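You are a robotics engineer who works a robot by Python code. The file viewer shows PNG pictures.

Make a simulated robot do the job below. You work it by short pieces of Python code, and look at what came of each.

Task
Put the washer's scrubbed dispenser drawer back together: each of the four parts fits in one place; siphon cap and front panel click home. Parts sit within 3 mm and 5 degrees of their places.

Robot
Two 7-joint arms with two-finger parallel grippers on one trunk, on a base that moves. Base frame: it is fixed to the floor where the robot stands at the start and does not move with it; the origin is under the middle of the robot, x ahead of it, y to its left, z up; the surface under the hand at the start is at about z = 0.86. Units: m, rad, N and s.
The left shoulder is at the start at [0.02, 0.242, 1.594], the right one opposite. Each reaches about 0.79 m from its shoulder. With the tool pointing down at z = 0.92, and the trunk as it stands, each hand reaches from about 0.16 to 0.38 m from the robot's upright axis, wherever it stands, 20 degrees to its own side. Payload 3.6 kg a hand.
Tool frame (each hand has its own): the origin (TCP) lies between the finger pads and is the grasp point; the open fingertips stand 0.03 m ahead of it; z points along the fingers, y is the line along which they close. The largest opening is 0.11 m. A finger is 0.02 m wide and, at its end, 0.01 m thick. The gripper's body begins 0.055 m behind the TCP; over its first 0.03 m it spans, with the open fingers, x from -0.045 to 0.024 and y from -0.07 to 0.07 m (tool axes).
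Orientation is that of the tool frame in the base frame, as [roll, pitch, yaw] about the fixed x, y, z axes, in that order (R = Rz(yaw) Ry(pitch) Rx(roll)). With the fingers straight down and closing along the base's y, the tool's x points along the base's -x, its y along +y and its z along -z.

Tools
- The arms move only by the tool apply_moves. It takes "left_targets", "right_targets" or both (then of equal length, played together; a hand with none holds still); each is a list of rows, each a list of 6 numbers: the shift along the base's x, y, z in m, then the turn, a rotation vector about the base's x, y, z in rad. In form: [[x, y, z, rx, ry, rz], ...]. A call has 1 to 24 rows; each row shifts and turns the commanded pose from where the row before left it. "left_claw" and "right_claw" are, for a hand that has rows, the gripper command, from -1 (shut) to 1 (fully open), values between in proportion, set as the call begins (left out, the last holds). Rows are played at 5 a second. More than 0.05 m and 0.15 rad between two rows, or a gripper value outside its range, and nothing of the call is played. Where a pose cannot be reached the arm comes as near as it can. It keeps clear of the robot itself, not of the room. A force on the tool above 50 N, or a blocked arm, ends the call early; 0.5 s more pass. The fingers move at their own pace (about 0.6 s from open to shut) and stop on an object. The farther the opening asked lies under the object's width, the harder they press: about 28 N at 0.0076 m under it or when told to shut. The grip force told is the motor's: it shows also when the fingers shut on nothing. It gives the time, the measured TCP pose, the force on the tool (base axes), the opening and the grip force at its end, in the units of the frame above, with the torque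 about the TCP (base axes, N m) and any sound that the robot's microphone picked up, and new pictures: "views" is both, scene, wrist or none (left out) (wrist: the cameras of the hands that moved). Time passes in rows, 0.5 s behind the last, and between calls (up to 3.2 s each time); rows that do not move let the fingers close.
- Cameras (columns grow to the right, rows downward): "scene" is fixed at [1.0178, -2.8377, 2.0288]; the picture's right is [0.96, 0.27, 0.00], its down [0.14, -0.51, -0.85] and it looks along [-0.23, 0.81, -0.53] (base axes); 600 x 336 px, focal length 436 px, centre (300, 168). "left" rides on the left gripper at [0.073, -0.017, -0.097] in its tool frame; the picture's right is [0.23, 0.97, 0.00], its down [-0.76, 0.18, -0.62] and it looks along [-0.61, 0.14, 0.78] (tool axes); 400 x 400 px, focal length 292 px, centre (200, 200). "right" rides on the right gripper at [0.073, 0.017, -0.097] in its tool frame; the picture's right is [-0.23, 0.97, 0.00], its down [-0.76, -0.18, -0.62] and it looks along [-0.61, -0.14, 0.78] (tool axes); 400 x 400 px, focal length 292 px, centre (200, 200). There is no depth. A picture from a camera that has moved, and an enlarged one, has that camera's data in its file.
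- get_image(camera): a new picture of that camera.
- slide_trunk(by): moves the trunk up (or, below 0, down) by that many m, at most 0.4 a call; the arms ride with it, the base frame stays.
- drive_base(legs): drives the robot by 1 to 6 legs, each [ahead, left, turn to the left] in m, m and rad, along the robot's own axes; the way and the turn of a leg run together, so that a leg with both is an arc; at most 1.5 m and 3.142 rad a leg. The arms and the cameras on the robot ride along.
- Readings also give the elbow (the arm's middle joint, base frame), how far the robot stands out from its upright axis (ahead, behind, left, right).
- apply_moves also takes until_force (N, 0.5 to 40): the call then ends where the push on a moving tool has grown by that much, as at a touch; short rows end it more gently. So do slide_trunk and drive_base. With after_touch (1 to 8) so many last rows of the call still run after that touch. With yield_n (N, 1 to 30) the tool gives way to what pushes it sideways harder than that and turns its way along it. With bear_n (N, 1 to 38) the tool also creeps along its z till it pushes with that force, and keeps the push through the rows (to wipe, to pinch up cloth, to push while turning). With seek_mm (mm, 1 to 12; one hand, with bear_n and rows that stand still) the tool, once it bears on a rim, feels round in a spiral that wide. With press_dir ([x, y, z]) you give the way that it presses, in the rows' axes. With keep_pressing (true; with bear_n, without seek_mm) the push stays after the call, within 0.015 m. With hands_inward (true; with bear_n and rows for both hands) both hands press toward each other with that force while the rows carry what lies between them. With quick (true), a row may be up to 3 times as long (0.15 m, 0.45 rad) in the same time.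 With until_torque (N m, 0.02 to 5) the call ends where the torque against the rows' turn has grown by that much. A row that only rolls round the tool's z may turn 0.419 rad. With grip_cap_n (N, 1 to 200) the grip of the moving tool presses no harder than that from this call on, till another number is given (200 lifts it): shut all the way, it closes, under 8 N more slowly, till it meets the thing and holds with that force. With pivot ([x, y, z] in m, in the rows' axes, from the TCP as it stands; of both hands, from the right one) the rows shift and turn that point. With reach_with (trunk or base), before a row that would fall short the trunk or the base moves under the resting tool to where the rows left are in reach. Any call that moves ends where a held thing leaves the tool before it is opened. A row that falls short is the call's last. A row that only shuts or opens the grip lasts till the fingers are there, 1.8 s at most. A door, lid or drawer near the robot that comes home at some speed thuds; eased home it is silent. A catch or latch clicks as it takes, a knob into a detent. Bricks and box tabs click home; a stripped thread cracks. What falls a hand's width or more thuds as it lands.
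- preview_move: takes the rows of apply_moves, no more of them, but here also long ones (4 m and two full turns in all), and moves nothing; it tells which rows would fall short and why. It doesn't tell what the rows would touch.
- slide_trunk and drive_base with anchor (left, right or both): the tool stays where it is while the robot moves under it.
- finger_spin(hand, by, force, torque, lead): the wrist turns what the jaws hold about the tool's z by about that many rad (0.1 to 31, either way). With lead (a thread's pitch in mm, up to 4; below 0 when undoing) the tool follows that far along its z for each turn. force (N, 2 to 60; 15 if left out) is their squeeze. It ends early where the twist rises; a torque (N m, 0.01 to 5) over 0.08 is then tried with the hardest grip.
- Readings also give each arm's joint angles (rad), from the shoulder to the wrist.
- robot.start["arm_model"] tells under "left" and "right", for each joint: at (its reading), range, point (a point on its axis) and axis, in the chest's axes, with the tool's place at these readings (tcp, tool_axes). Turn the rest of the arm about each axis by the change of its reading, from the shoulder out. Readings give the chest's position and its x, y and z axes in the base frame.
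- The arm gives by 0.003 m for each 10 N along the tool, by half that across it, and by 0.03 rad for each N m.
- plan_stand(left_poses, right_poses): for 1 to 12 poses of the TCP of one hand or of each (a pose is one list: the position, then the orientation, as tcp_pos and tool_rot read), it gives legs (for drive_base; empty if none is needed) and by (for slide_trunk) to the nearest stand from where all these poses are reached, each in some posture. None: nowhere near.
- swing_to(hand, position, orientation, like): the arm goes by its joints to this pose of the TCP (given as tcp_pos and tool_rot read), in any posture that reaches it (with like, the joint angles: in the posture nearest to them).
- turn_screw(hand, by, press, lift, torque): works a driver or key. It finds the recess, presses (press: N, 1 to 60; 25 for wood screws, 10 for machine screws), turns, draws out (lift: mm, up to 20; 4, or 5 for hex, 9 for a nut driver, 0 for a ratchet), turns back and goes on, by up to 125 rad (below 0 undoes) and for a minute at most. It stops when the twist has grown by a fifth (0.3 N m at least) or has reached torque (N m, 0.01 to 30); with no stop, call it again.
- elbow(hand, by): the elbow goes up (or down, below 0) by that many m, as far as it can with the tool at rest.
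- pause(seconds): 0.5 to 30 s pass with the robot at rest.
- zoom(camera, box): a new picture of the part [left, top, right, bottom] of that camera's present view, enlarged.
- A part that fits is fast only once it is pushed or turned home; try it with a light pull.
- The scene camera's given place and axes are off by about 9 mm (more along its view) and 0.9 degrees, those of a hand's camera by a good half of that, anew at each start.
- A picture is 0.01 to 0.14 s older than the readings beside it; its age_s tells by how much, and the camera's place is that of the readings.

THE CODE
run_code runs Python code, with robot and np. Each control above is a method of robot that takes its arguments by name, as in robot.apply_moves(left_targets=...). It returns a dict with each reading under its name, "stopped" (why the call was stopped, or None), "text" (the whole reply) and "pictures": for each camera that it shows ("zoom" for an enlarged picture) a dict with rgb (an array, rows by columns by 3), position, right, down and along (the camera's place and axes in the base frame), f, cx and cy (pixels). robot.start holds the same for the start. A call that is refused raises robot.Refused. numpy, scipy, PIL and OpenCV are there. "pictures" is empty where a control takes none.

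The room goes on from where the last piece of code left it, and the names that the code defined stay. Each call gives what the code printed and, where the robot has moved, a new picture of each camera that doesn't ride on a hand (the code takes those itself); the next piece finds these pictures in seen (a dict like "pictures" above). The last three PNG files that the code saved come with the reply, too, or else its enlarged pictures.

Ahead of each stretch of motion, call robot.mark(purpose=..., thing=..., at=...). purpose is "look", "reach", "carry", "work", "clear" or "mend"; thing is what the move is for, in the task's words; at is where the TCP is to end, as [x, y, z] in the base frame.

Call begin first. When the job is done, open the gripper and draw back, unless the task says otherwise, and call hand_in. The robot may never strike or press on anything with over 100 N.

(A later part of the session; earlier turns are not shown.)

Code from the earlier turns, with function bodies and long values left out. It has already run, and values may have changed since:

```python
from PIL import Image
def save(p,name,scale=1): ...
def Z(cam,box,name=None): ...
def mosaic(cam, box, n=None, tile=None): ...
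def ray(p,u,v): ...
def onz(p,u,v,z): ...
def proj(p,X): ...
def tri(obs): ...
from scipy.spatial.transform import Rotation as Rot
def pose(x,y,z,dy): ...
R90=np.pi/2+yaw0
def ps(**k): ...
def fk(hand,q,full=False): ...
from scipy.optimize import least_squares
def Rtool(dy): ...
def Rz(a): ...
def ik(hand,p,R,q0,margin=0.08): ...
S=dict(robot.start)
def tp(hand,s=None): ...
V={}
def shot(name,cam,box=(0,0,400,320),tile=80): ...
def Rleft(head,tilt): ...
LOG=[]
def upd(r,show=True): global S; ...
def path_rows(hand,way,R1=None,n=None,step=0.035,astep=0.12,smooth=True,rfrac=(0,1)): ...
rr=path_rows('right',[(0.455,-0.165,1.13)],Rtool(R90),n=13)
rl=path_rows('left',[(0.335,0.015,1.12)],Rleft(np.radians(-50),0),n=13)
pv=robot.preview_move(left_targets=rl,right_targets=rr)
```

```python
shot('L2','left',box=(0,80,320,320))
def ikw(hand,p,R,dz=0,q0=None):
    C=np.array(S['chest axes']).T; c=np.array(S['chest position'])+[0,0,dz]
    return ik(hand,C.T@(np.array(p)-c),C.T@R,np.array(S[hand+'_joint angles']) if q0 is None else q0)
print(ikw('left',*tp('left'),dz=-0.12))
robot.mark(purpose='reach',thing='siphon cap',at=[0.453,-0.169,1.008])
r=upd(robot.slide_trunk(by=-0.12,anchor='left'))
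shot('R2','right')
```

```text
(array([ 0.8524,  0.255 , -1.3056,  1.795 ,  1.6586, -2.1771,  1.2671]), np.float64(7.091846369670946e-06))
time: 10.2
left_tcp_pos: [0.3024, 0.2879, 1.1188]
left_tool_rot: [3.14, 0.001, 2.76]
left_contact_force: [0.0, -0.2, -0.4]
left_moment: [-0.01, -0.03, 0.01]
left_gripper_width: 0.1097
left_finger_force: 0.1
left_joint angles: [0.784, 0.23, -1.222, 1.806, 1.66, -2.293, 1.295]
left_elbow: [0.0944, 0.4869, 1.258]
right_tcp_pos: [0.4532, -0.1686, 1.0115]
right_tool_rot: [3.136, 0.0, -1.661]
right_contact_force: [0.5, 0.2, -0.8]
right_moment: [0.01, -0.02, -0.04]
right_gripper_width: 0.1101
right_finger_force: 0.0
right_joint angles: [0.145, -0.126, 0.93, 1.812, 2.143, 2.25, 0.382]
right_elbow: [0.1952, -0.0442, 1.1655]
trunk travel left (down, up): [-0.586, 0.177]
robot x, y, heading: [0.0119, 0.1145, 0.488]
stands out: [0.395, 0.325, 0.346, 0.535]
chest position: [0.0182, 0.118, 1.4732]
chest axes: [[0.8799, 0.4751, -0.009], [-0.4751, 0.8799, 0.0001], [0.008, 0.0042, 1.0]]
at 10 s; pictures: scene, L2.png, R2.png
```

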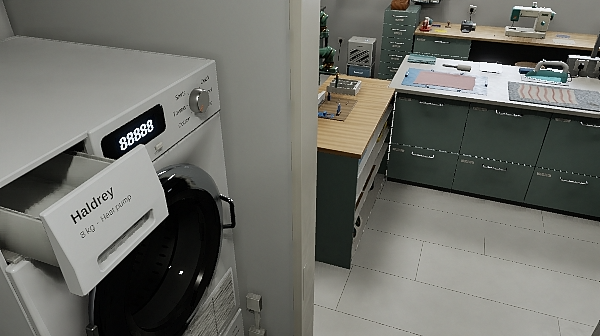

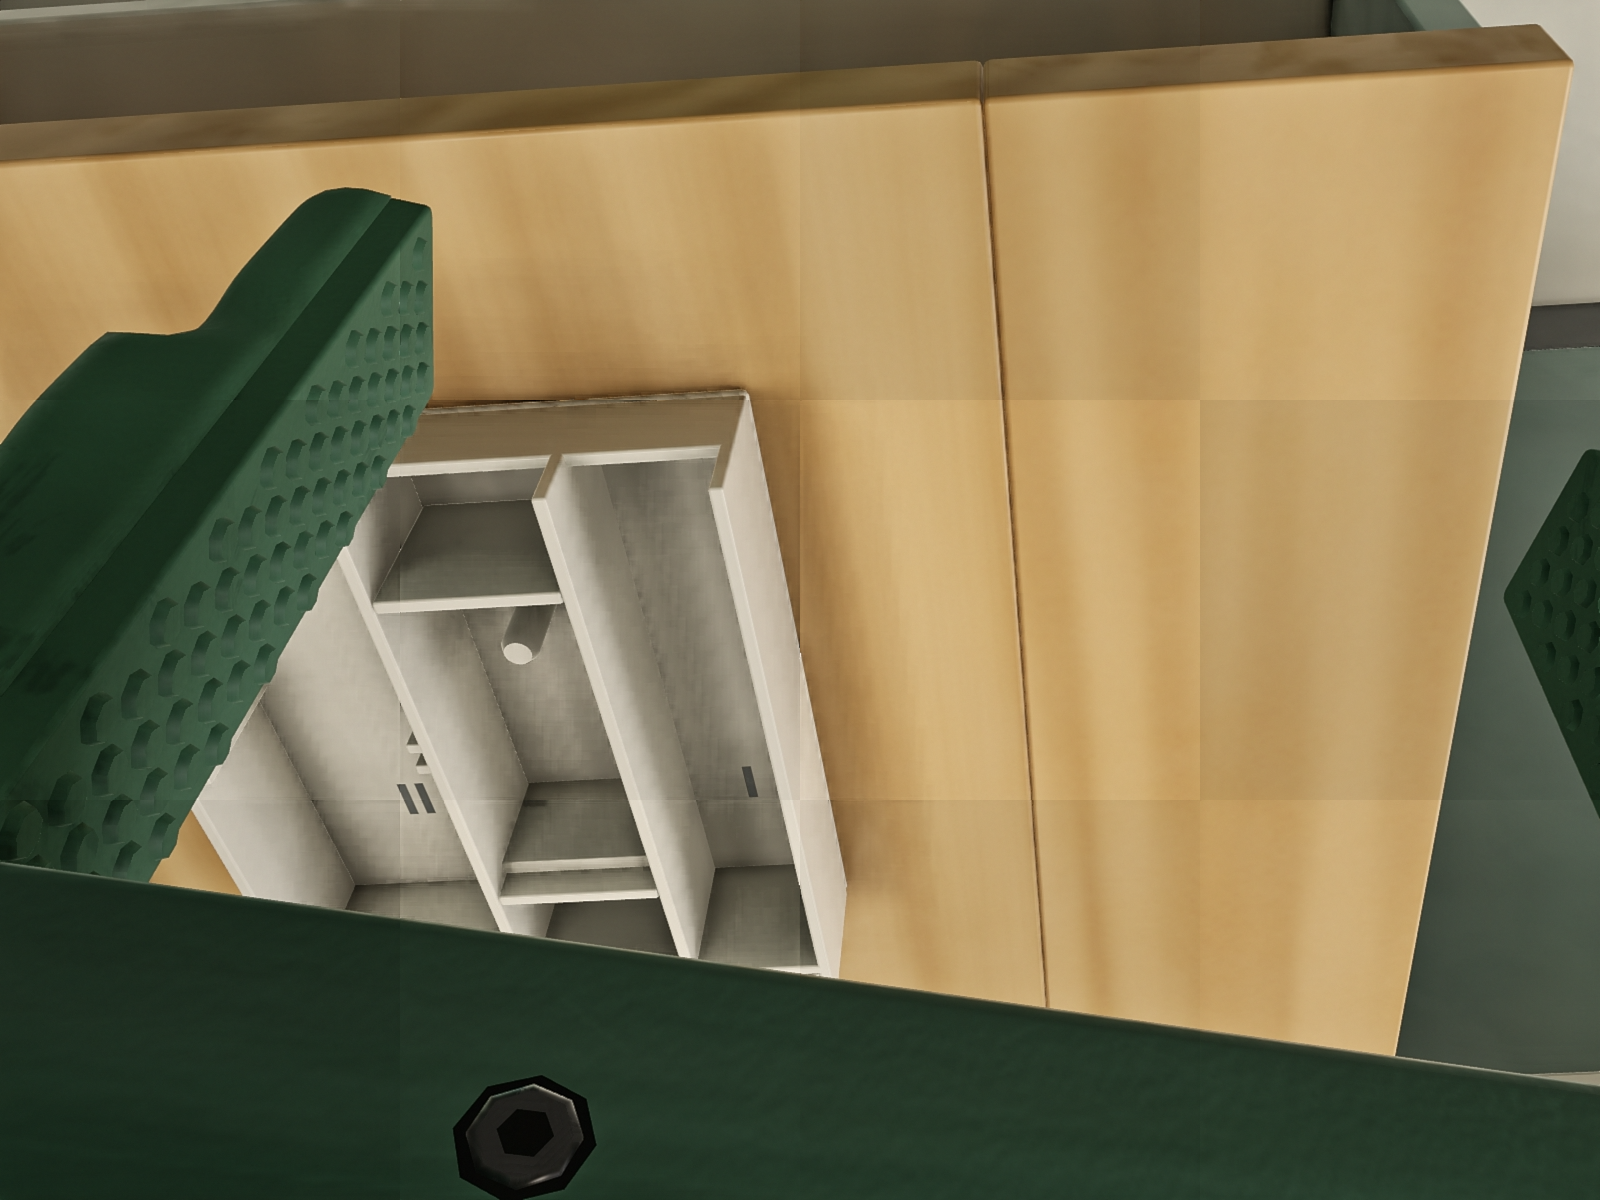

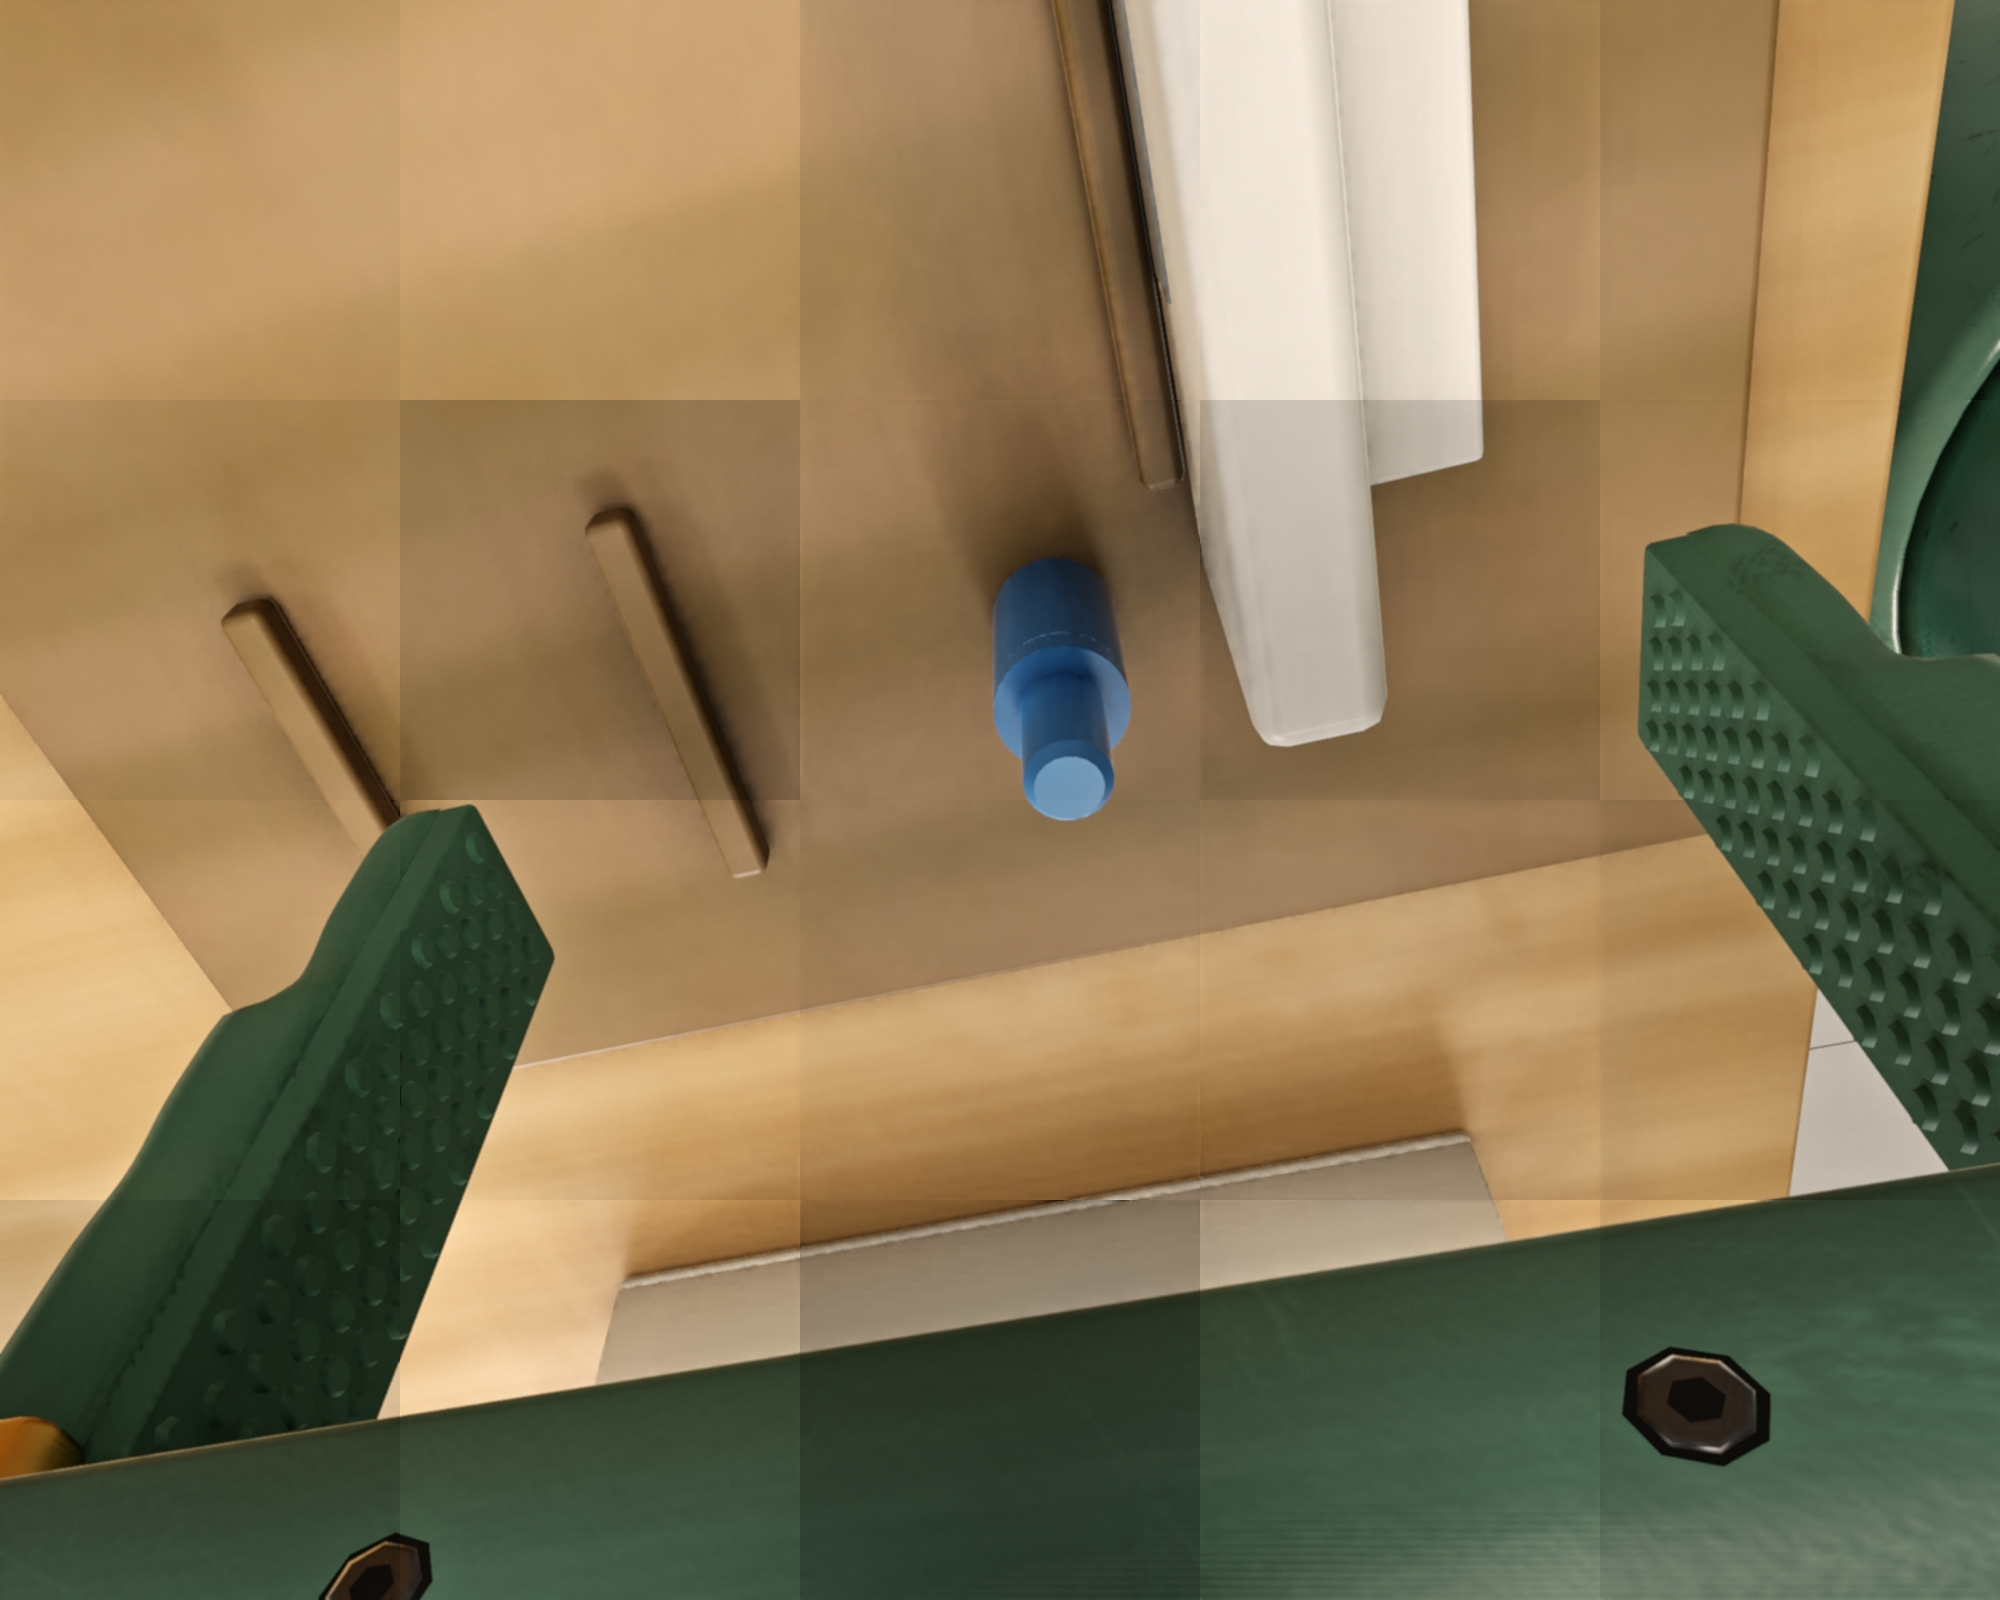

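```python
OBS={
'captop':{'R0':(1908,583),'L1':(840,1100),'R1':(1047,465),'R2':(1069,788)},
'post':{'L0':(1293,916),'L1':(1757,553),'R1':(1211,1193),'L2':(517,653)},
'br1':{'R0':(1805,307),'L0':(104,392),'L1':(604,987),'R1':(1323,219),'R2':(1483,458)},
'br2':{'R0':(1792,389),'L0':(104,468),'L1':(641,1033),'R1':(1248,239),'R2':(1372,485)},
'br3':{'R0':(1092,414),'L1':(235,1197)},
'br4':{'R0':(1102,489),'L1':(275,1227)},
'bd1':{'L0':(733,222),'L1':(829,517),'R1':(1539,567)},
'bd2':{'L0':(550,1168),'L1':(1334,1233),'R1':(456,799)},
'dr1':{'L0':(786,1233),'L1':(1545,1166),'R1':(667,1073)},
'dr2':{'L0':(997,616),'L1':(1222,591),'R1':(1403,937)},
's1a':{'L0':(873,1220),'R1':(737,1125)},'s1b':{'L0':(868,1233),'R1':(719,1128)},
's1c':{'L0':(965,1255),'R1':(755,1199)},'s1d':{'L0':(970,1242),'R1':(773,1195)},
'hole':{'R0':(845,708),'L1':(335,1301)},
'I':{'L1':(1990,680),'L2':(750,782)},
'II':{'L0':(959,1023),'R1':(911,1043),'L2':(407,799)},
'w3':{'L0':(1526,777),'L1':(1856,232),'L2':(539,499)},
'w4':{'L0':(1688,827),'L2':(716,488)},
'w2':{'L0':(1316,713),'L1':(1571,395),'R1':(1418,1138)},
'f1':{'L0':(1416,783),'L1':(1782,320)},'f2':{'L0':(1245,1080),'L1':(1891,713)},
'tong':{'R0':(1721,280),'L0':(142,347),'L1':(615,932)},
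}
FING={'left':[((430,606),1,-1),((434,790),-1,-1),((1590,850),1,1),((1504,997),-1,1)],
      'right':[((472,805),1,-1),((554,957),-1,-1),((1646,547),1,1),((1639,736),-1,1)]}
def camM(p): 
    M=np.stack([p['right'],p['down'],p['along']],1); U,_,Vt=np.linalg.svd(M); return U@Vt
# nominal mounts (mean of readings, symmetrised)
def nominal():
    out={}
    Mi=np.diag([1,-1,1.]);ts=[];Ms=[]
    for n,m in V.items():
        if m['cam']=='scene': continue
        t=m['R'].T@(m['position']-m['tcp']); M=m['R'].T@camM(m)
        if m['cam']=='left': t=Mi@t; M=Mi@M@np.diag([-1,1,1.])
        ts.append(t);Ms.append(M)
    t=np.mean(ts,0); M=Rot.from_matrix(Ms).mean().as_matrix()
    print('nominal',t,np.std(ts,0),M)
    return {'right':(t,M),'left':(Mi@t,Mi@M@np.diag([-1,1,1.]))}
NOM=nominal()
def corr(m,c,d=np.zeros(6),fs=0):
    M=camM(m); pos=m['position']+M@c[:3]+d[:3]; M=Rot.from_rotvec(d[3:]).as_matrix()@M@Rot.from_rotvec(c[3:6]).as_matrix()
    return {**m,'position':pos,'right':M[:,0],'down':M[:,1],'along':M[:,2],'f':m['f']*(1+fs)}
def BA(sp=0.0006,sr=0.001,sf=1e-5,usef=True,verbose=True):
    names=list(OBS); views=sorted({v for o in OBS.values() for v in o})
    X0=np.array([tri([(V[v],*uv) for v,uv in OBS[n].items()])[0] for n in names])
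    def unpack(x):
        C={'left':x[:7],'right':x[7:14]}; g=x[14:17]
        D={v:x[17+6*i:23+6*i] for i,v in enumerate(views)}
        X=x[17+6*len(views):].reshape(-1,3); return C,g,D,X
    def f(x,det=False):
        C,g,D,X=unpack(x); W={v:corr(V[v],C[V[v]['cam']],D[v],C[V[v]['cam']][6]) for v in views}
        res=[];dd={}
        for n,Xi in zip(names,X):
            for v,uv in OBS[n].items():
                e=proj(W[v],Xi)-uv; res.append(e/1.5); dd[n,v]=e
        for c,v in (('left','L0'),('right','R0')):
            t,M=NOM[c]; cam=corr({'position':t,'right':M[:,0],'down':M[:,1],'along':M[:,2],'f':V[v]['f'],'cx':V[v]['cx'],'cy':V[v]['cy']},C[c],fs=C[c][6])
            for uv,sx,sy in FING[c]:
                e=proj(cam,[sx*(0.01+g[0]),sy*(0.055+g[1]),0.03+g[2]])-uv; res.append(e/(4 if usef else 1e3)); dd[c,sx,sy]=e
            res.append(C[c]/np.array([.005,.005,.008,.01,.01,.01,sf]))
        res.append(g/np.array([.001,.002,.001]))
        for v in views: res.append(D[v]/np.array([sp]*3+[sr]*3))
        if det: return dd,W
        return np.concatenate(res)
    x0=np.r_[np.zeros(17+6*len(views)),X0.ravel()]
    s=least_squares(f,x0,x_scale=1e-3,loss='soft_l1',f_scale=2)
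    C,g,D,X=unpack(s.x); dd,W=f(s.x,True)
    cov=np.linalg.inv(s.jac.T@s.jac); sd=np.sqrt(np.diag(cov))
    print('cost',s.cost,'rms',np.sqrt(np.mean(np.square(list(dd.values())))));print('L',C['left'],sd[:7]);print('R',C['right'],sd[7:14]);print('g',g)
    if verbose:
        for v in views: print(v,D[v])
        for n,Xi in zip(names,X): print(n,Xi,[tuple(np.round(dd[n,v]).astype(int).tolist()) for v in OBS[n]])
        print([np.round(e) for k,e in dd.items() if len(k)==3])
    return C,W,dict(zip(names,X))
_=BA(sp=1e-5,sr=1e-5,verbose=False)
_=BA(sf=0.02,verbose=False)
CAL,W,X=BA()
```

```text
nominal [ 0.0728  0.0176 -0.0972] [0.0013 0.0006 0.0011] [[-0.2273 -0.7616 -0.6069]
 [ 0.9738 -0.1779 -0.1414]
 [-0.0003 -0.6231  0.7821]]
cost 88.35074216322646 rms 3.31366298650008
L [-0.0011 -0.003   0.0059  0.0019 -0.0023  0.0009 -0.    ] [0.0004 0.0007 0.001  0.0016 0.0012 0.0008 0.    ]
R [-0.0037  0.0022  0.0065  0.0081 -0.001   0.0118  0.    ] [0.0006 0.0007 0.001  0.0013 0.0018 0.0012 0.    ]
g [-0.0006 -0.0001 -0.0001]
cost 33.72557947305716 rms 1.1075604056397006
L [-0.0022 -0.0031  0.0052  0.0004  0.0052  0.0018 -0.0042] [0.0005 0.0007 0.002  0.0027 0.0028 0.0018 0.0043]
R [-0.0056  0.0016  0.0063  0.002   0.0022  0.0078 -0.0052] [0.0006 0.0008 0.0021 0.0034 0.0031 0.0019 0.0058]
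g [-0.0005  0.0003 -0.0002]
cost 34.27973379936471 rms 1.117746031541821
L [-0.0021 -0.003   0.004   0.0007  0.0048  0.0018 -0.    ] [0.0005 0.0007 0.0017 0.0026 0.0027 0.0018 0.    ]
R [-0.0057  0.0018  0.005   0.0024  0.003   0.0079 -0.    ] [0.0005 0.0008 0.0016 0.0034 0.0029 0.0019 0.    ]
g [-0.0005  0.0005 -0.0001]
L0 [ 0.0007  0.0002  0.0004  0.0002 -0.0004  0.0001]
L1 [-0.0005  0.0004 -0.0005  0.0006  0.0002 -0.    ]
L2 [-0.0001 -0.0001  0.     -0.0003  0.     -0.0001]
R0 [ 0.0006 -0.0001  0.0001 -0.     -0.0004 -0.0001]
R1 [-0.0001 -0.0003 -0.0001 -0.0003  0.0001 -0.0001]
R2 [-0.0006 -0.0001 -0.     -0.0001  0.0003  0.0002]
captop [ 0.4585 -0.1335  0.9242] [(0, 1), (1, 0), (0, -1), (1, 0)]
post [0.4791 0.119  0.8908] [(0, 0), (-1, 0), (0, 1), (0, -1)]
br1 [ 0.3965 -0.1589  0.9191] [(-1, 0), (0, 1), (2, 1), (0, 1), (1, -1)]
br2 [ 0.4108 -0.1607  0.9212] [(0, -2), (-4, 0), (0, -2), (-1, 0), (-1, 1)]
br3 [ 0.3842 -0.2985  0.9194] [(0, 2), (-2, -2)]
br4 [ 0.3991 -0.2994  0.9202] [(0, 0), (0, 0)]
bd1 [ 0.3513 -0.0506  0.8655] [(0, 2), (-1, -1), (0, 0)]
bd2 [ 0.6484 -0.0773  0.8653] [(-1, -1), (1, 0), (0, 0)]
dr1 [0.6138 0.0024 0.9086] [(0, -1), (0, 1), (0, 0)]
dr2 [0.4059 0.0201 0.9091] [(1, -1), (1, 2), (0, -1)]
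s1a [0.6032 0.0274 0.9084] [(0, 0), (0, 0)]
s1b [0.6088 0.0268 0.9087] [(0, 0), (0, 0)]
s1c [0.611  0.0574 0.9092] [(0, -1), (0, 1)]
s1d [0.6051 0.0577 0.9091] [(0, -1), (0, 1)]
hole [ 0.4585 -0.3779  0.8695] [(0, -1), (1, 1)]
I [0.5676 0.1611 0.8634] [(0, 1), (0, -1)]
II [0.5566 0.0444 0.8655] [(4, 1), (0, -8), (-1, 2)]
w3 [0.4175 0.152  0.9083] [(0, 0), (0, 0), (0, 0)]
w4 [0.4213 0.1967 0.9082] [(0, 0), (0, 0)]
w2 [0.4129 0.0972 0.9081] [(0, 0), (-1, 0), (-1, 1)]
f1 [0.4465 0.1469 0.8644] [(0, 0), (0, 0)]
f2 [0.5608 0.1375 0.8638] [(0, 1), (0, -1)]
tong [ 0.3965 -0.164   0.891 ] [(0, 0), (1, 0), (-1, 1)]
[array([1., 0.]), array([-1.,  1.]), array([-1., -1.]), array([ 1., -1.]), array([-0.,  1.]), array([-1.,  0.]), array([-1., -1.]), array([-1.,  0.])]
at 10 s; pictures: none, as the robot has not moved
```

```python
from PIL import ImageDraw
def toolcam(m):
    t,M=NOM[m['cam']]
    return corr({**m,'position':t,'right':M[:,0],'down':M[:,1],'along':M[:,2]},CAL[m['cam']])
def onplane(p,u,v,X0,n):
    o,d=ray(p,u,v); n=np.asarray(n,float); return o+d*((np.asarray(X0)-o)@n)/(d@n)
tc=toolcam(V['L0'])
for uv in [(430,606),(390,597),(345,588),(305,600),(240,670),(200,730),(165,735),(108,733),(0,845)]: print(uv,onplane(tc,*uv,[0.009,0,0],[1,0,0]))
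def circ(c,r,n=60): 
    a=np.linspace(0,2*np.pi,n); return np.array(c)+np.stack([r*np.cos(a),r*np.sin(a),0*a],1)
def overlay(cam,polys,box=None,scale=2,col=(255,0,0),pad=40):
    uv=[proj(cam,np.array(p)) for p in polys]
    if box is None:
        al=np.vstack(uv); box=[int(al[:,0].min()-pad),int(al[:,1].min()-pad),int(al[:,0].max()+pad),int(al[:,1].max()+pad)]
    im=Image.fromarray(cam['rgb']).crop(box); im=im.resize((int(im.width*scale),int(im.height*scale)),Image.BICUBIC)
    d=ImageDraw.Draw(im)
    for q in uv: d.line([tuple(x) for x in ((q-box[:2])*scale).tolist()],fill=col,width=1)
    return im
def hcat(ims,name):
    o=Image.new('RGB',(sum(i.width for i in ims),max(i.height for i in ims))); x=0
    for i in ims: o.paste(i,(x,0)); x+=i.width
    o.save(name)
cx_,cy_,_=X['captop']
print('shoulder',onplane(W['R2'],1062,707,X['captop'],[0,1,0]),onplane(W['L1'],847,1043,X['captop'],[0,1,0]))
def capmodel(top): 
    top=np.array(top)
    return [circ(top,0.005),circ(top-[0,0,0.003],0.0067),circ(top-[0,0,0.024],0.011),circ(top-[0,0,0.059],0.011)]
def postmodel(top): 
    top=np.array(top); return [circ(top,0.004),circ(top-[0,0,0.003],0.006),circ(top-[0,0,0.027],0.006)]
hcat([overlay(W[v],capmodel(X['captop']),scale=3,pad=15) for v in ('R2','L1','R0')]+[overlay(W[v],postmodel(X['post']),scale=3,pad=15) for v in ('L0','L1')],'a.png')
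print('panel top edge',[onz(W['R2'],*uv,0.935) for uv in [(1252,715),(1387,695),(1272,743),(1378,722)]])
print(tri([(W['R2'],1272,743),(W['L0'],238,603),(W['R0'],1942,463)]))
```

```text
(430, 606) [ 0.009 -0.056  0.031]
(390, 597) [ 0.009  -0.0594  0.0311]
(345, 588) [ 0.009  -0.0632  0.031 ]
(305, 600) [ 0.009  -0.0653  0.0273]
(240, 670) [ 0.009  -0.0654  0.0138]
(200, 730) [ 0.009  -0.0646  0.0043]
(165, 735) [ 0.009  -0.0664  0.0028]
(108, 733) [ 0.009  -0.0698  0.0017]
(0, 845) [ 0.009  -0.0696 -0.0131]
shoulder [ 0.4585 -0.1335  0.8997] [ 0.4583 -0.1335  0.9011]
panel top edge [array([ 0.4321, -0.1422,  0.935 ]), array([ 0.4153, -0.1394,  0.935 ]), array([ 0.4305, -0.1375,  0.935 ]), array([ 0.417, -0.136,  0.935])]
(array([ 0.4302, -0.1335,  0.9287]), [array([1.1, 1.8]), array([0.3, 1.1]), array([-2. , -0.5])])
at 10 s; pictures: none, as the robot has not moved
```

View /workdir/runs/start0/a.png

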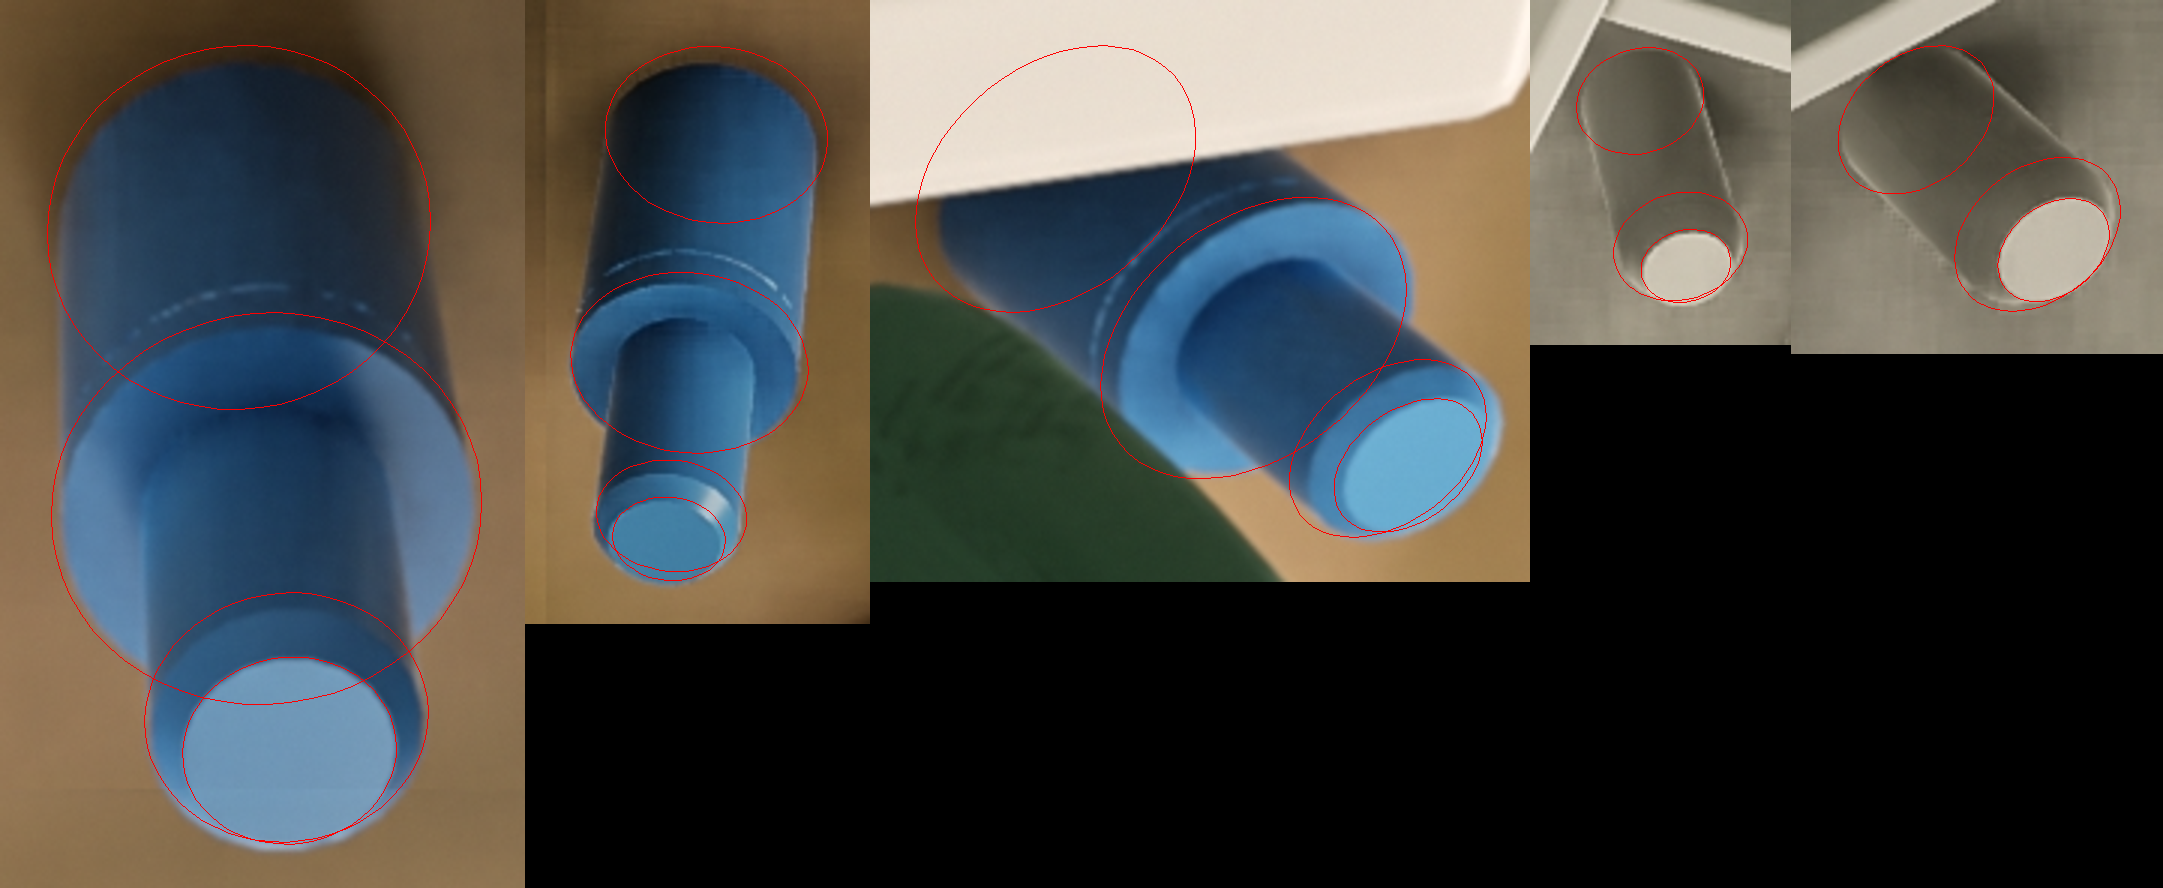

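```python
def camat(hand,p,R,like):
    t,M=NOM[hand]; Mw=R@M
    return corr({**like,'position':np.array(p)+R@t,'right':Mw[:,0],'down':Mw[:,1],'along':Mw[:,2]},CAL[hand])
def est(hand):
    # mean of the TCP reading and the pose that the hand camera's data implies
    global S
    p=robot.get_image(camera=hand)['pictures'][hand]; t,M=NOM[hand]
    Rc=camM(p)@M.T; r=LOG[-1]
    p0,R0=tp(hand,r); R=Rot.from_matrix([Rc,R0]).mean().as_matrix(); pc=p['position']-R@t
    S[hand+'_tcp_pos']=(p0+pc)/2; S[hand+'_tool_rot']=Rot.from_matrix(R).as_euler('xyz')
    return (p0+pc)/2,R
key=np.array([[0.406,0.02,0.908],[0.421,0.199,0.908],[0.614,0.002,0.908],[0.629,0.182,0.908],[0.479,0.119,0.89],[0.65,0.19,0.97],[0.63,-0.01,0.97],[0.65,0.19,0.86]])
PL=[0.32,0.225,1.06]; RL=Rleft(np.radians(-40),np.radians(24))
c=camat('left',PL,RL,V['L0']); print(c['position']); print(proj(c,key).round())
for dz in (0,-0.09): print(ikw('left',PL,RL,dz=dz))
print(est('right'),est('left'))
rr=path_rows('right',[(0.4585,-0.136,0.985),(0.4585,-0.1335,0.966)],Rtool(R90),n=6)
rl=path_rows('left',[PL],RL,n=6)
print(robot.preview_move(left_targets=rl+[[0]*6]*4,right_targets=rr+[[0,0,-0.03,0,0,0],[0,0,0.06,0,0,0],[0.0206,0.2525,0,0,0,0],[0,0,-0.065,0,0,0]])['text'])
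```

```text
[0.2282 0.2765 1.1148]
[[ 474.  736.]
 [1208.  565.]
 [ 874. 1097.]
 [1398. 1046.]
 [ 991.  760.]
 [1453. 1262.]
 [ 846. 1284.]
 [1434.  939.]]
(array([ 0.624 ,  0.2748, -1.3127,  1.7894,  1.0406, -1.4984,  0.5851]), np.float64(8.90564644562065e-07))
(array([ 0.6728,  0.2404, -1.1691,  1.9843,  1.2735, -1.8652,  0.778 ]), np.float64(6.378920547604232e-07))
(array([ 0.4537, -0.1678,  1.0103]), array([[-0.0902, -0.9959, -0.0051],
       [-0.9959,  0.0902, -0.0003],
       [ 0.0007,  0.0051, -1.    ]])) (array([0.3025, 0.2886, 1.1197]), array([[-0.9281,  0.3723,  0.0017],
       [ 0.3723,  0.9281,  0.0002],
       [-0.0015,  0.0008, -1.    ]]))
every row is in reach
at 10 s; pictures: scene
```

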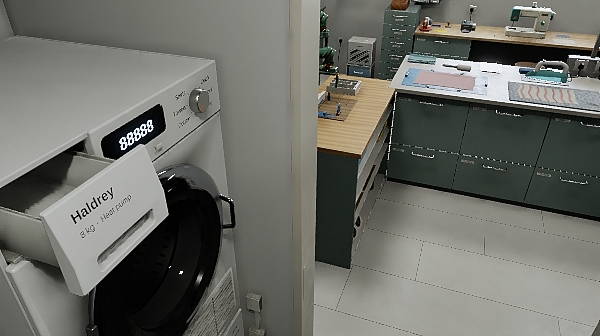

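```python
def claw(w): return float(np.clip(w/0.055-1,-1,1))
robot.mark(purpose='reach',thing='siphon cap',at=[0.4585,-0.1335,0.936])
r=upd(robot.apply_moves(left_targets=rl,right_targets=rr,right_claw=claw(0.021)))
def shot(name,cam,box=(0,0,400,320),tile=80):
    m=mosaic(cam,box,tile=tile); m['cam']=cam
    p,R=est(cam); m['tcp'],m['R']=p,R; m['w']=S[cam+'_gripper_width']
    t,M=NOM[cam]; Mw=R@M; m['raw']=m['position']
    m.update(position=p+R@t,right=Mw[:,0],down=Mw[:,1],along=Mw[:,2])
    V[name]=m; W[name]=corr(m,CAL[cam]); save(m,name+'.png'); print(name,p,Rot.from_matrix(R@Rtool(R90).T).as_rotvec()); return m
shot('R3','right',box=(80,0,400,320)); shot('L3','left',box=(80,80,320,320))
def capmodel(top,R=np.eye(3)): 
    return [np.array(top)+circ([0,0,-h],r_)@R.T for h,r_ in [(0,0.005),(0.0015,0.0065),(0.023,0.0105),(0.059,0.0105)]]
overlay(W['R3'],capmodel(X['captop']),scale=2,pad=150).save('a.png')
```

```text
time: 12.2
left_tcp_pos: [0.319, 0.2249, 1.0609]
left_tool_rot: [-3.14, 0.42, 2.447]
left_contact_force: [-0.3, -0.5, 0.1]
left_moment: [-0.06, 0.0, 0.01]
left_gripper_width: 0.1097
left_finger_force: 0.0
left_joint angles: [0.517, 0.243, -1.19, 1.798, 1.019, -1.588, 0.525]
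left_elbow: [0.0376, 0.4612, 1.2091]
right_tcp_pos: [0.4584, -0.1343, 0.9659]
right_tool_rot: [-3.141, 0.0, -1.661]
right_contact_force: [0.3, -0.4, 1.0]
right_moment: [0.01, -0.03, 0.0]
right_gripper_width: 0.0206
right_finger_force: 0.0
right_joint angles: [0.077, -0.112, 0.784, 1.681, 2.34, 2.025, 0.688]
right_elbow: [0.1797, -0.0532, 1.1607]
left joints allow a turn about the tool's z of: [4.712, -1.92]
right joints allow a turn about the tool's z of: [0.0, -4.189]
trunk travel left (down, up): [-0.586, 0.177]
robot x, y, heading: [0.0119, 0.1145, 0.488]
stands out: [0.388, 0.325, 0.352, 0.507]
chest position: [0.0182, 0.1182, 1.4728]
chest axes: [[0.8799, 0.4751, -0.0091], [-0.4751, 0.8799, 0.0], [0.008, 0.0043, 1.0]]
R3 [ 0.4579 -0.1337  0.9656] [-0.     -0.0003 -0.0056]
L3 [0.3191 0.2252 1.0609] [ 0.1965 -0.4752 -2.1439]
at 12 s; pictures: scene, R3.png, L3.png, a.png
```

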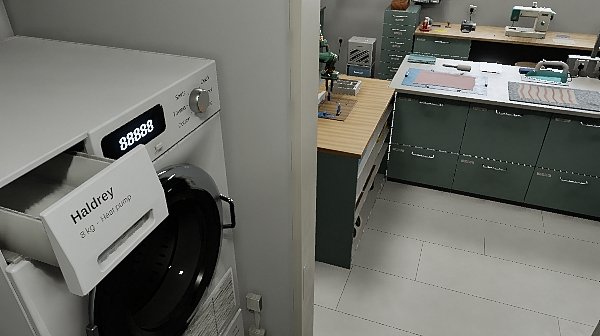

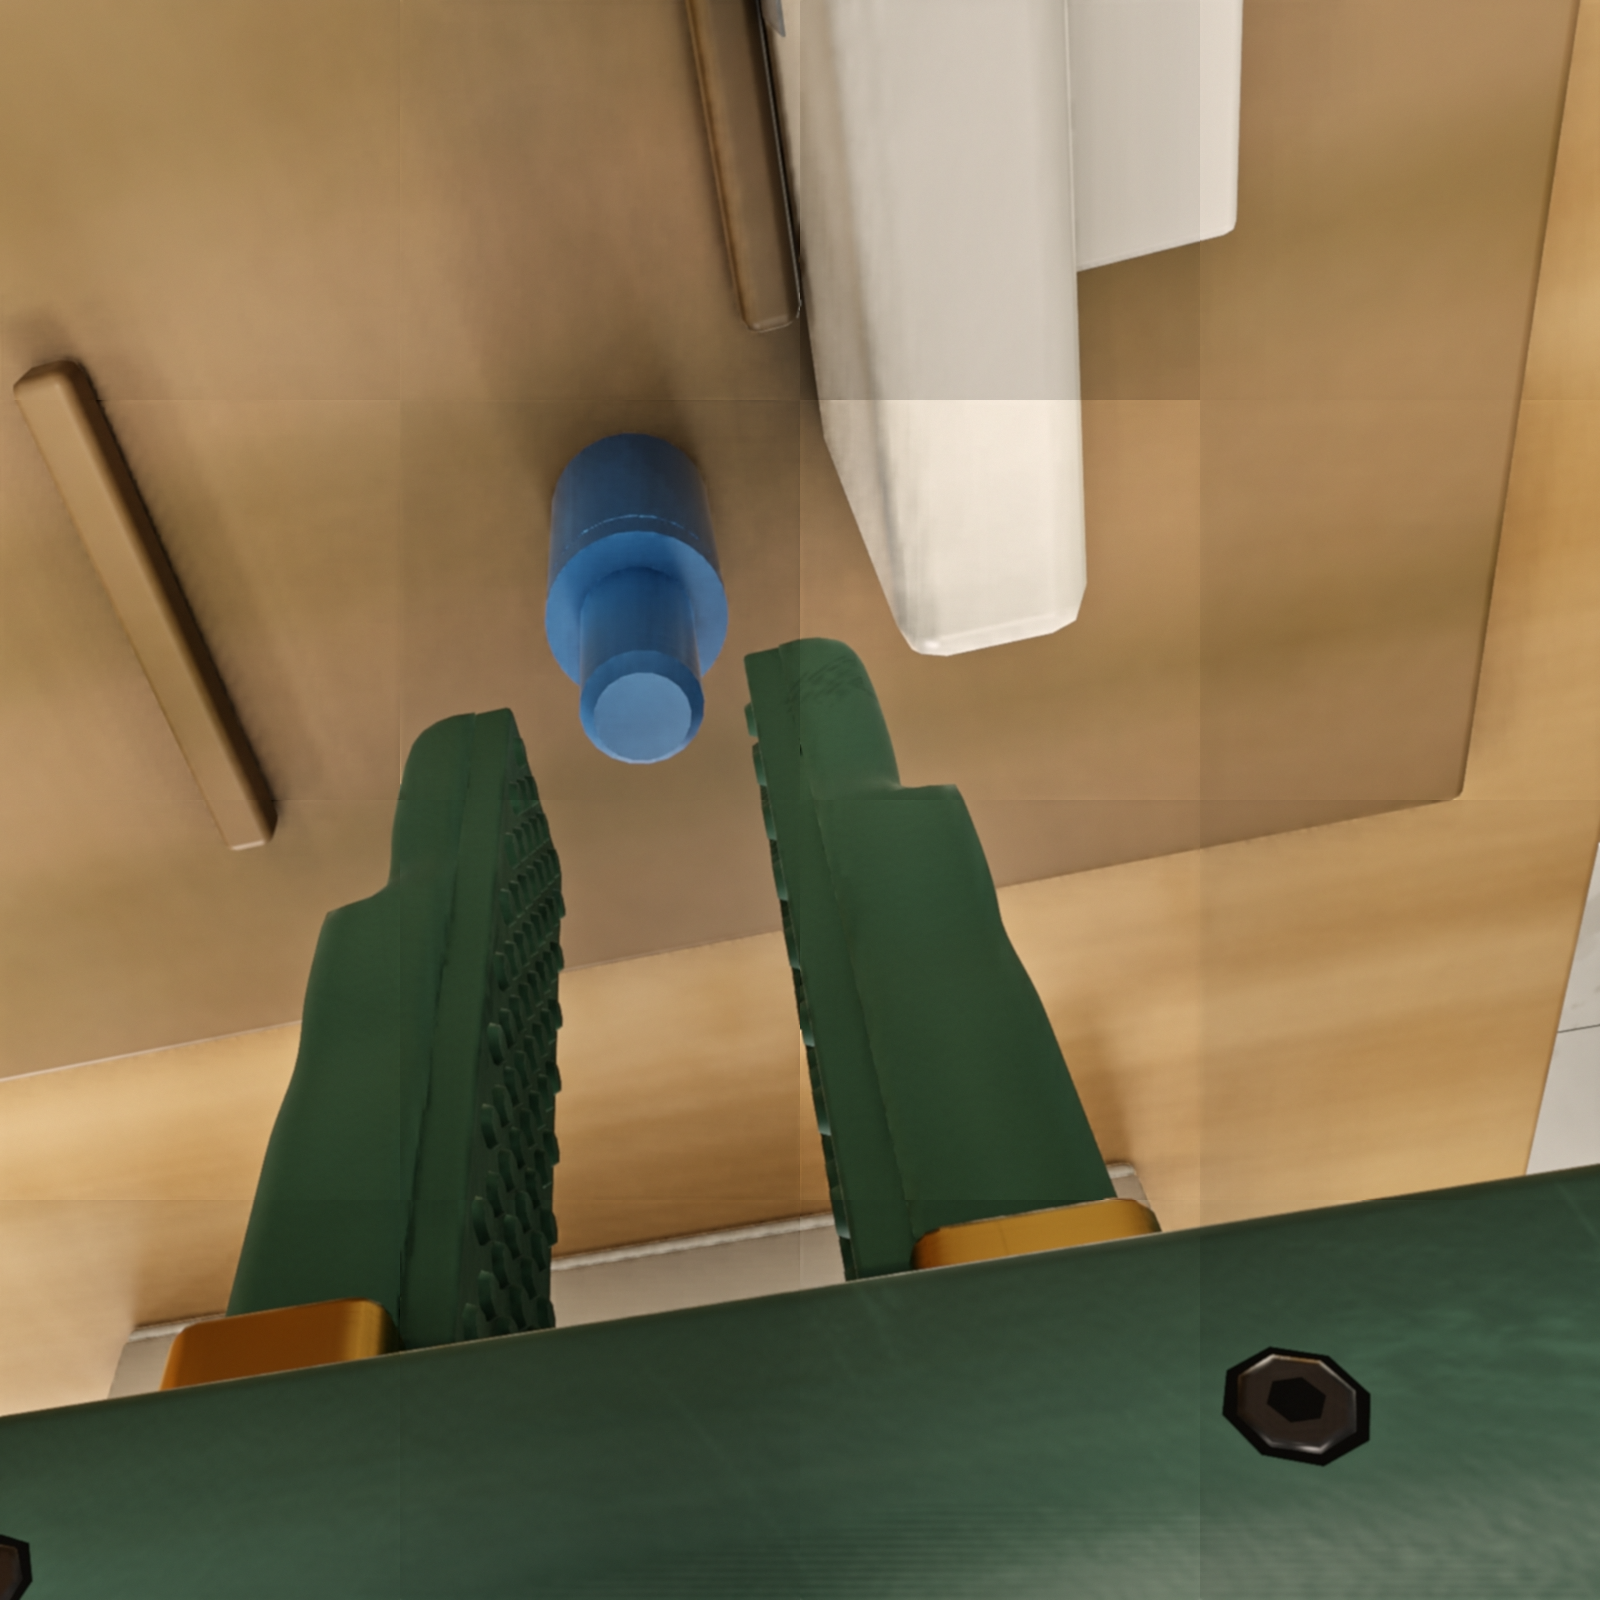

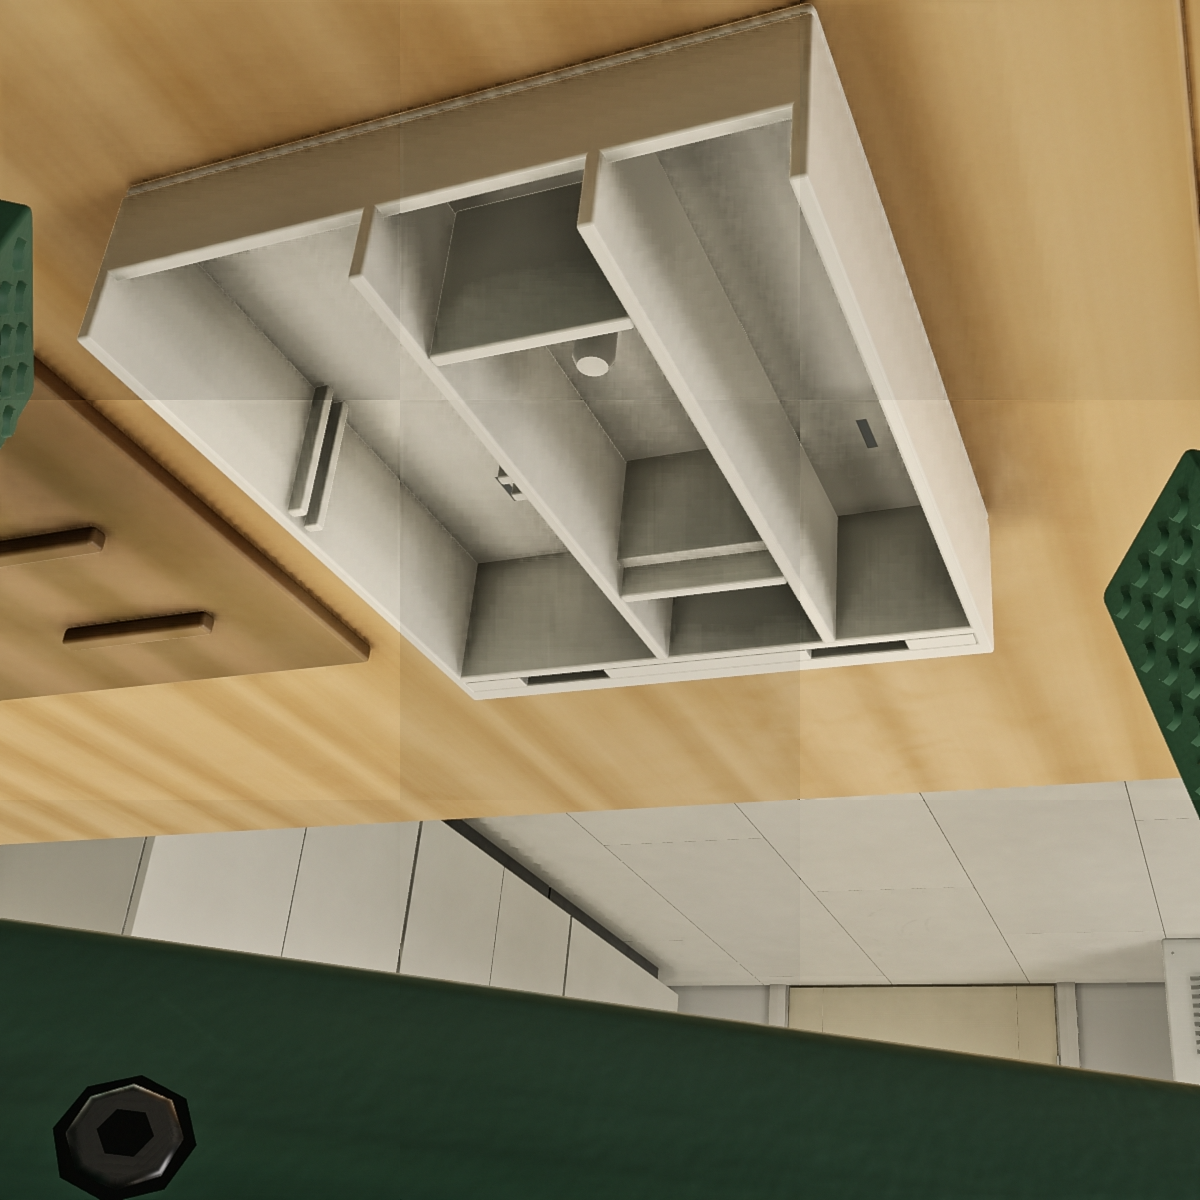

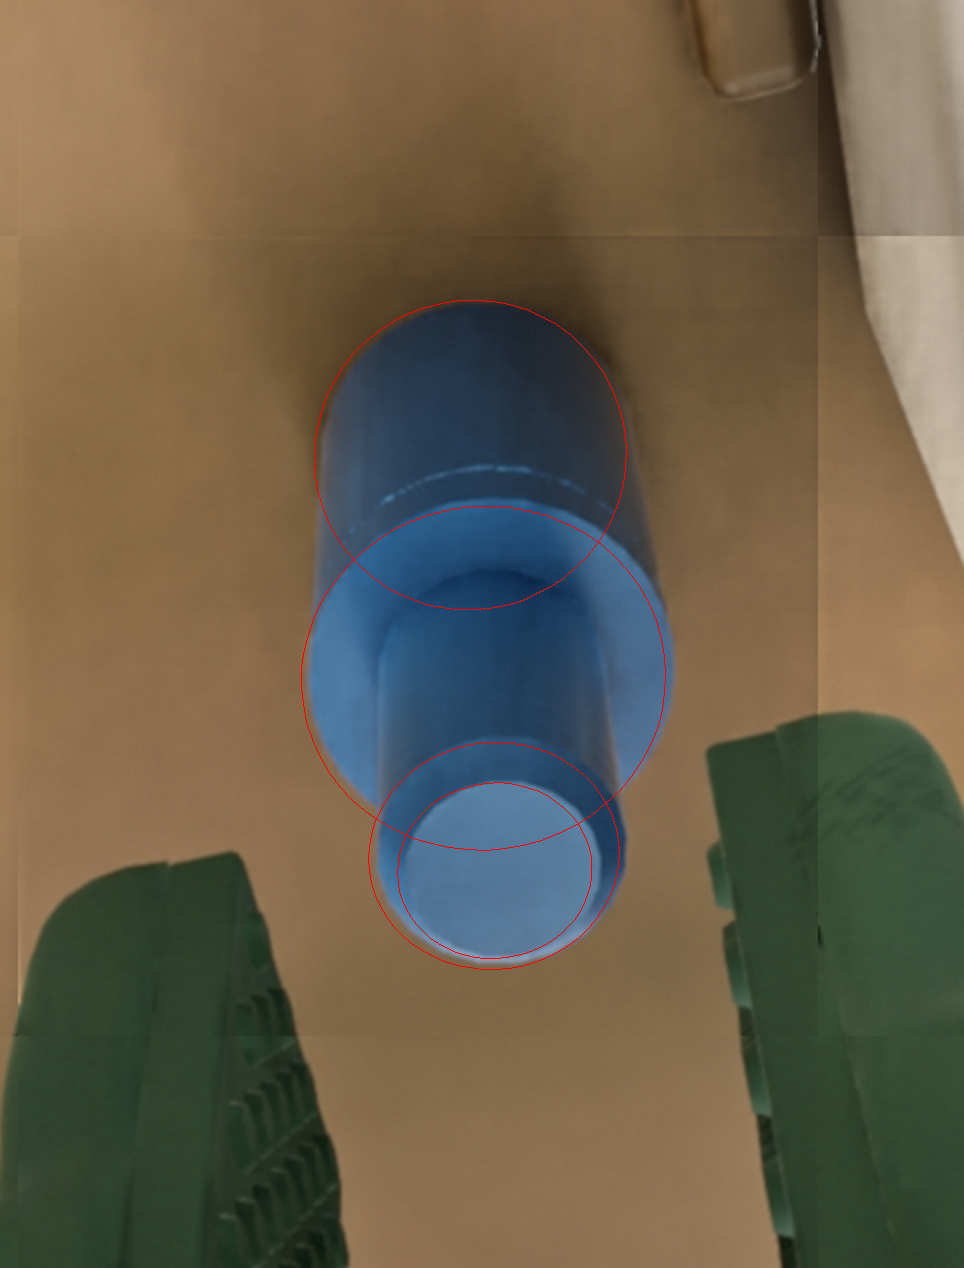

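```python
def brief(r,hand='right'):
    skip=('left_' if hand=='right' else 'right_','left joints','right joints','trunk travel','robot x','stands out','chest ','right_elbow')
    print('\n'.join(l for l in r['text'].split('\n') if not l.startswith(skip)))
def mv(rows,**k):
    r=upd(robot.apply_moves(right_targets=[list(map(float,x))+[0.0]*(6-len(x)) for x in rows],**k),show=False); brief(r); print('--'); return r
r=mv([[0.0002,0,-0.012],[0,0,-0.012],[0,0,-0.0066]])
if not r['stopped'] and np.linalg.norm(r['right_contact_force'])<3:
    r=mv([[0,0,0]],right_claw=-1)
    shot('R4','right',box=(160,80,320,240))
    tc=toolcam(V['R4'])
    overlay(tc,capmodel([0,0,0.0108],np.diag([1,-1,-1.])),scale=2,pad=100).save('a.png')
```

```text
time: 13.3
right_tcp_pos: [0.4592, -0.1345, 0.9357]
right_tool_rot: [-3.141, 0.0, -1.661]
right_contact_force: [0.1, 0.8, 0.1]
right_moment: [0.01, 0.0, -0.03]
right_gripper_width: 0.0206
right_finger_force: 0.0
right_joint angles: [0.084, -0.106, 0.799, 1.562, 2.419, 1.868, 0.768]
--
time: 13.8
right_tcp_pos: [0.4581, -0.134, 0.9353]
right_tool_rot: [3.14, 0.0, -1.65]
right_contact_force: [-0.3, 0.1, -0.6]
right_mean force: [0.09, -0.19, 0.29]
right_moment: [-0.03, 0.0, -0.02]
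right_gripper_width: 0.0117
right_finger_force: 27.8
right_joint angles: [0.084, -0.105, 0.796, 1.564, 2.419, 1.871, 0.761]
--
R4 [ 0.4587 -0.1335  0.9356] [-0.0001  0.0012  0.0046]
at 14 s; pictures: scene, R4.png, a.png
```

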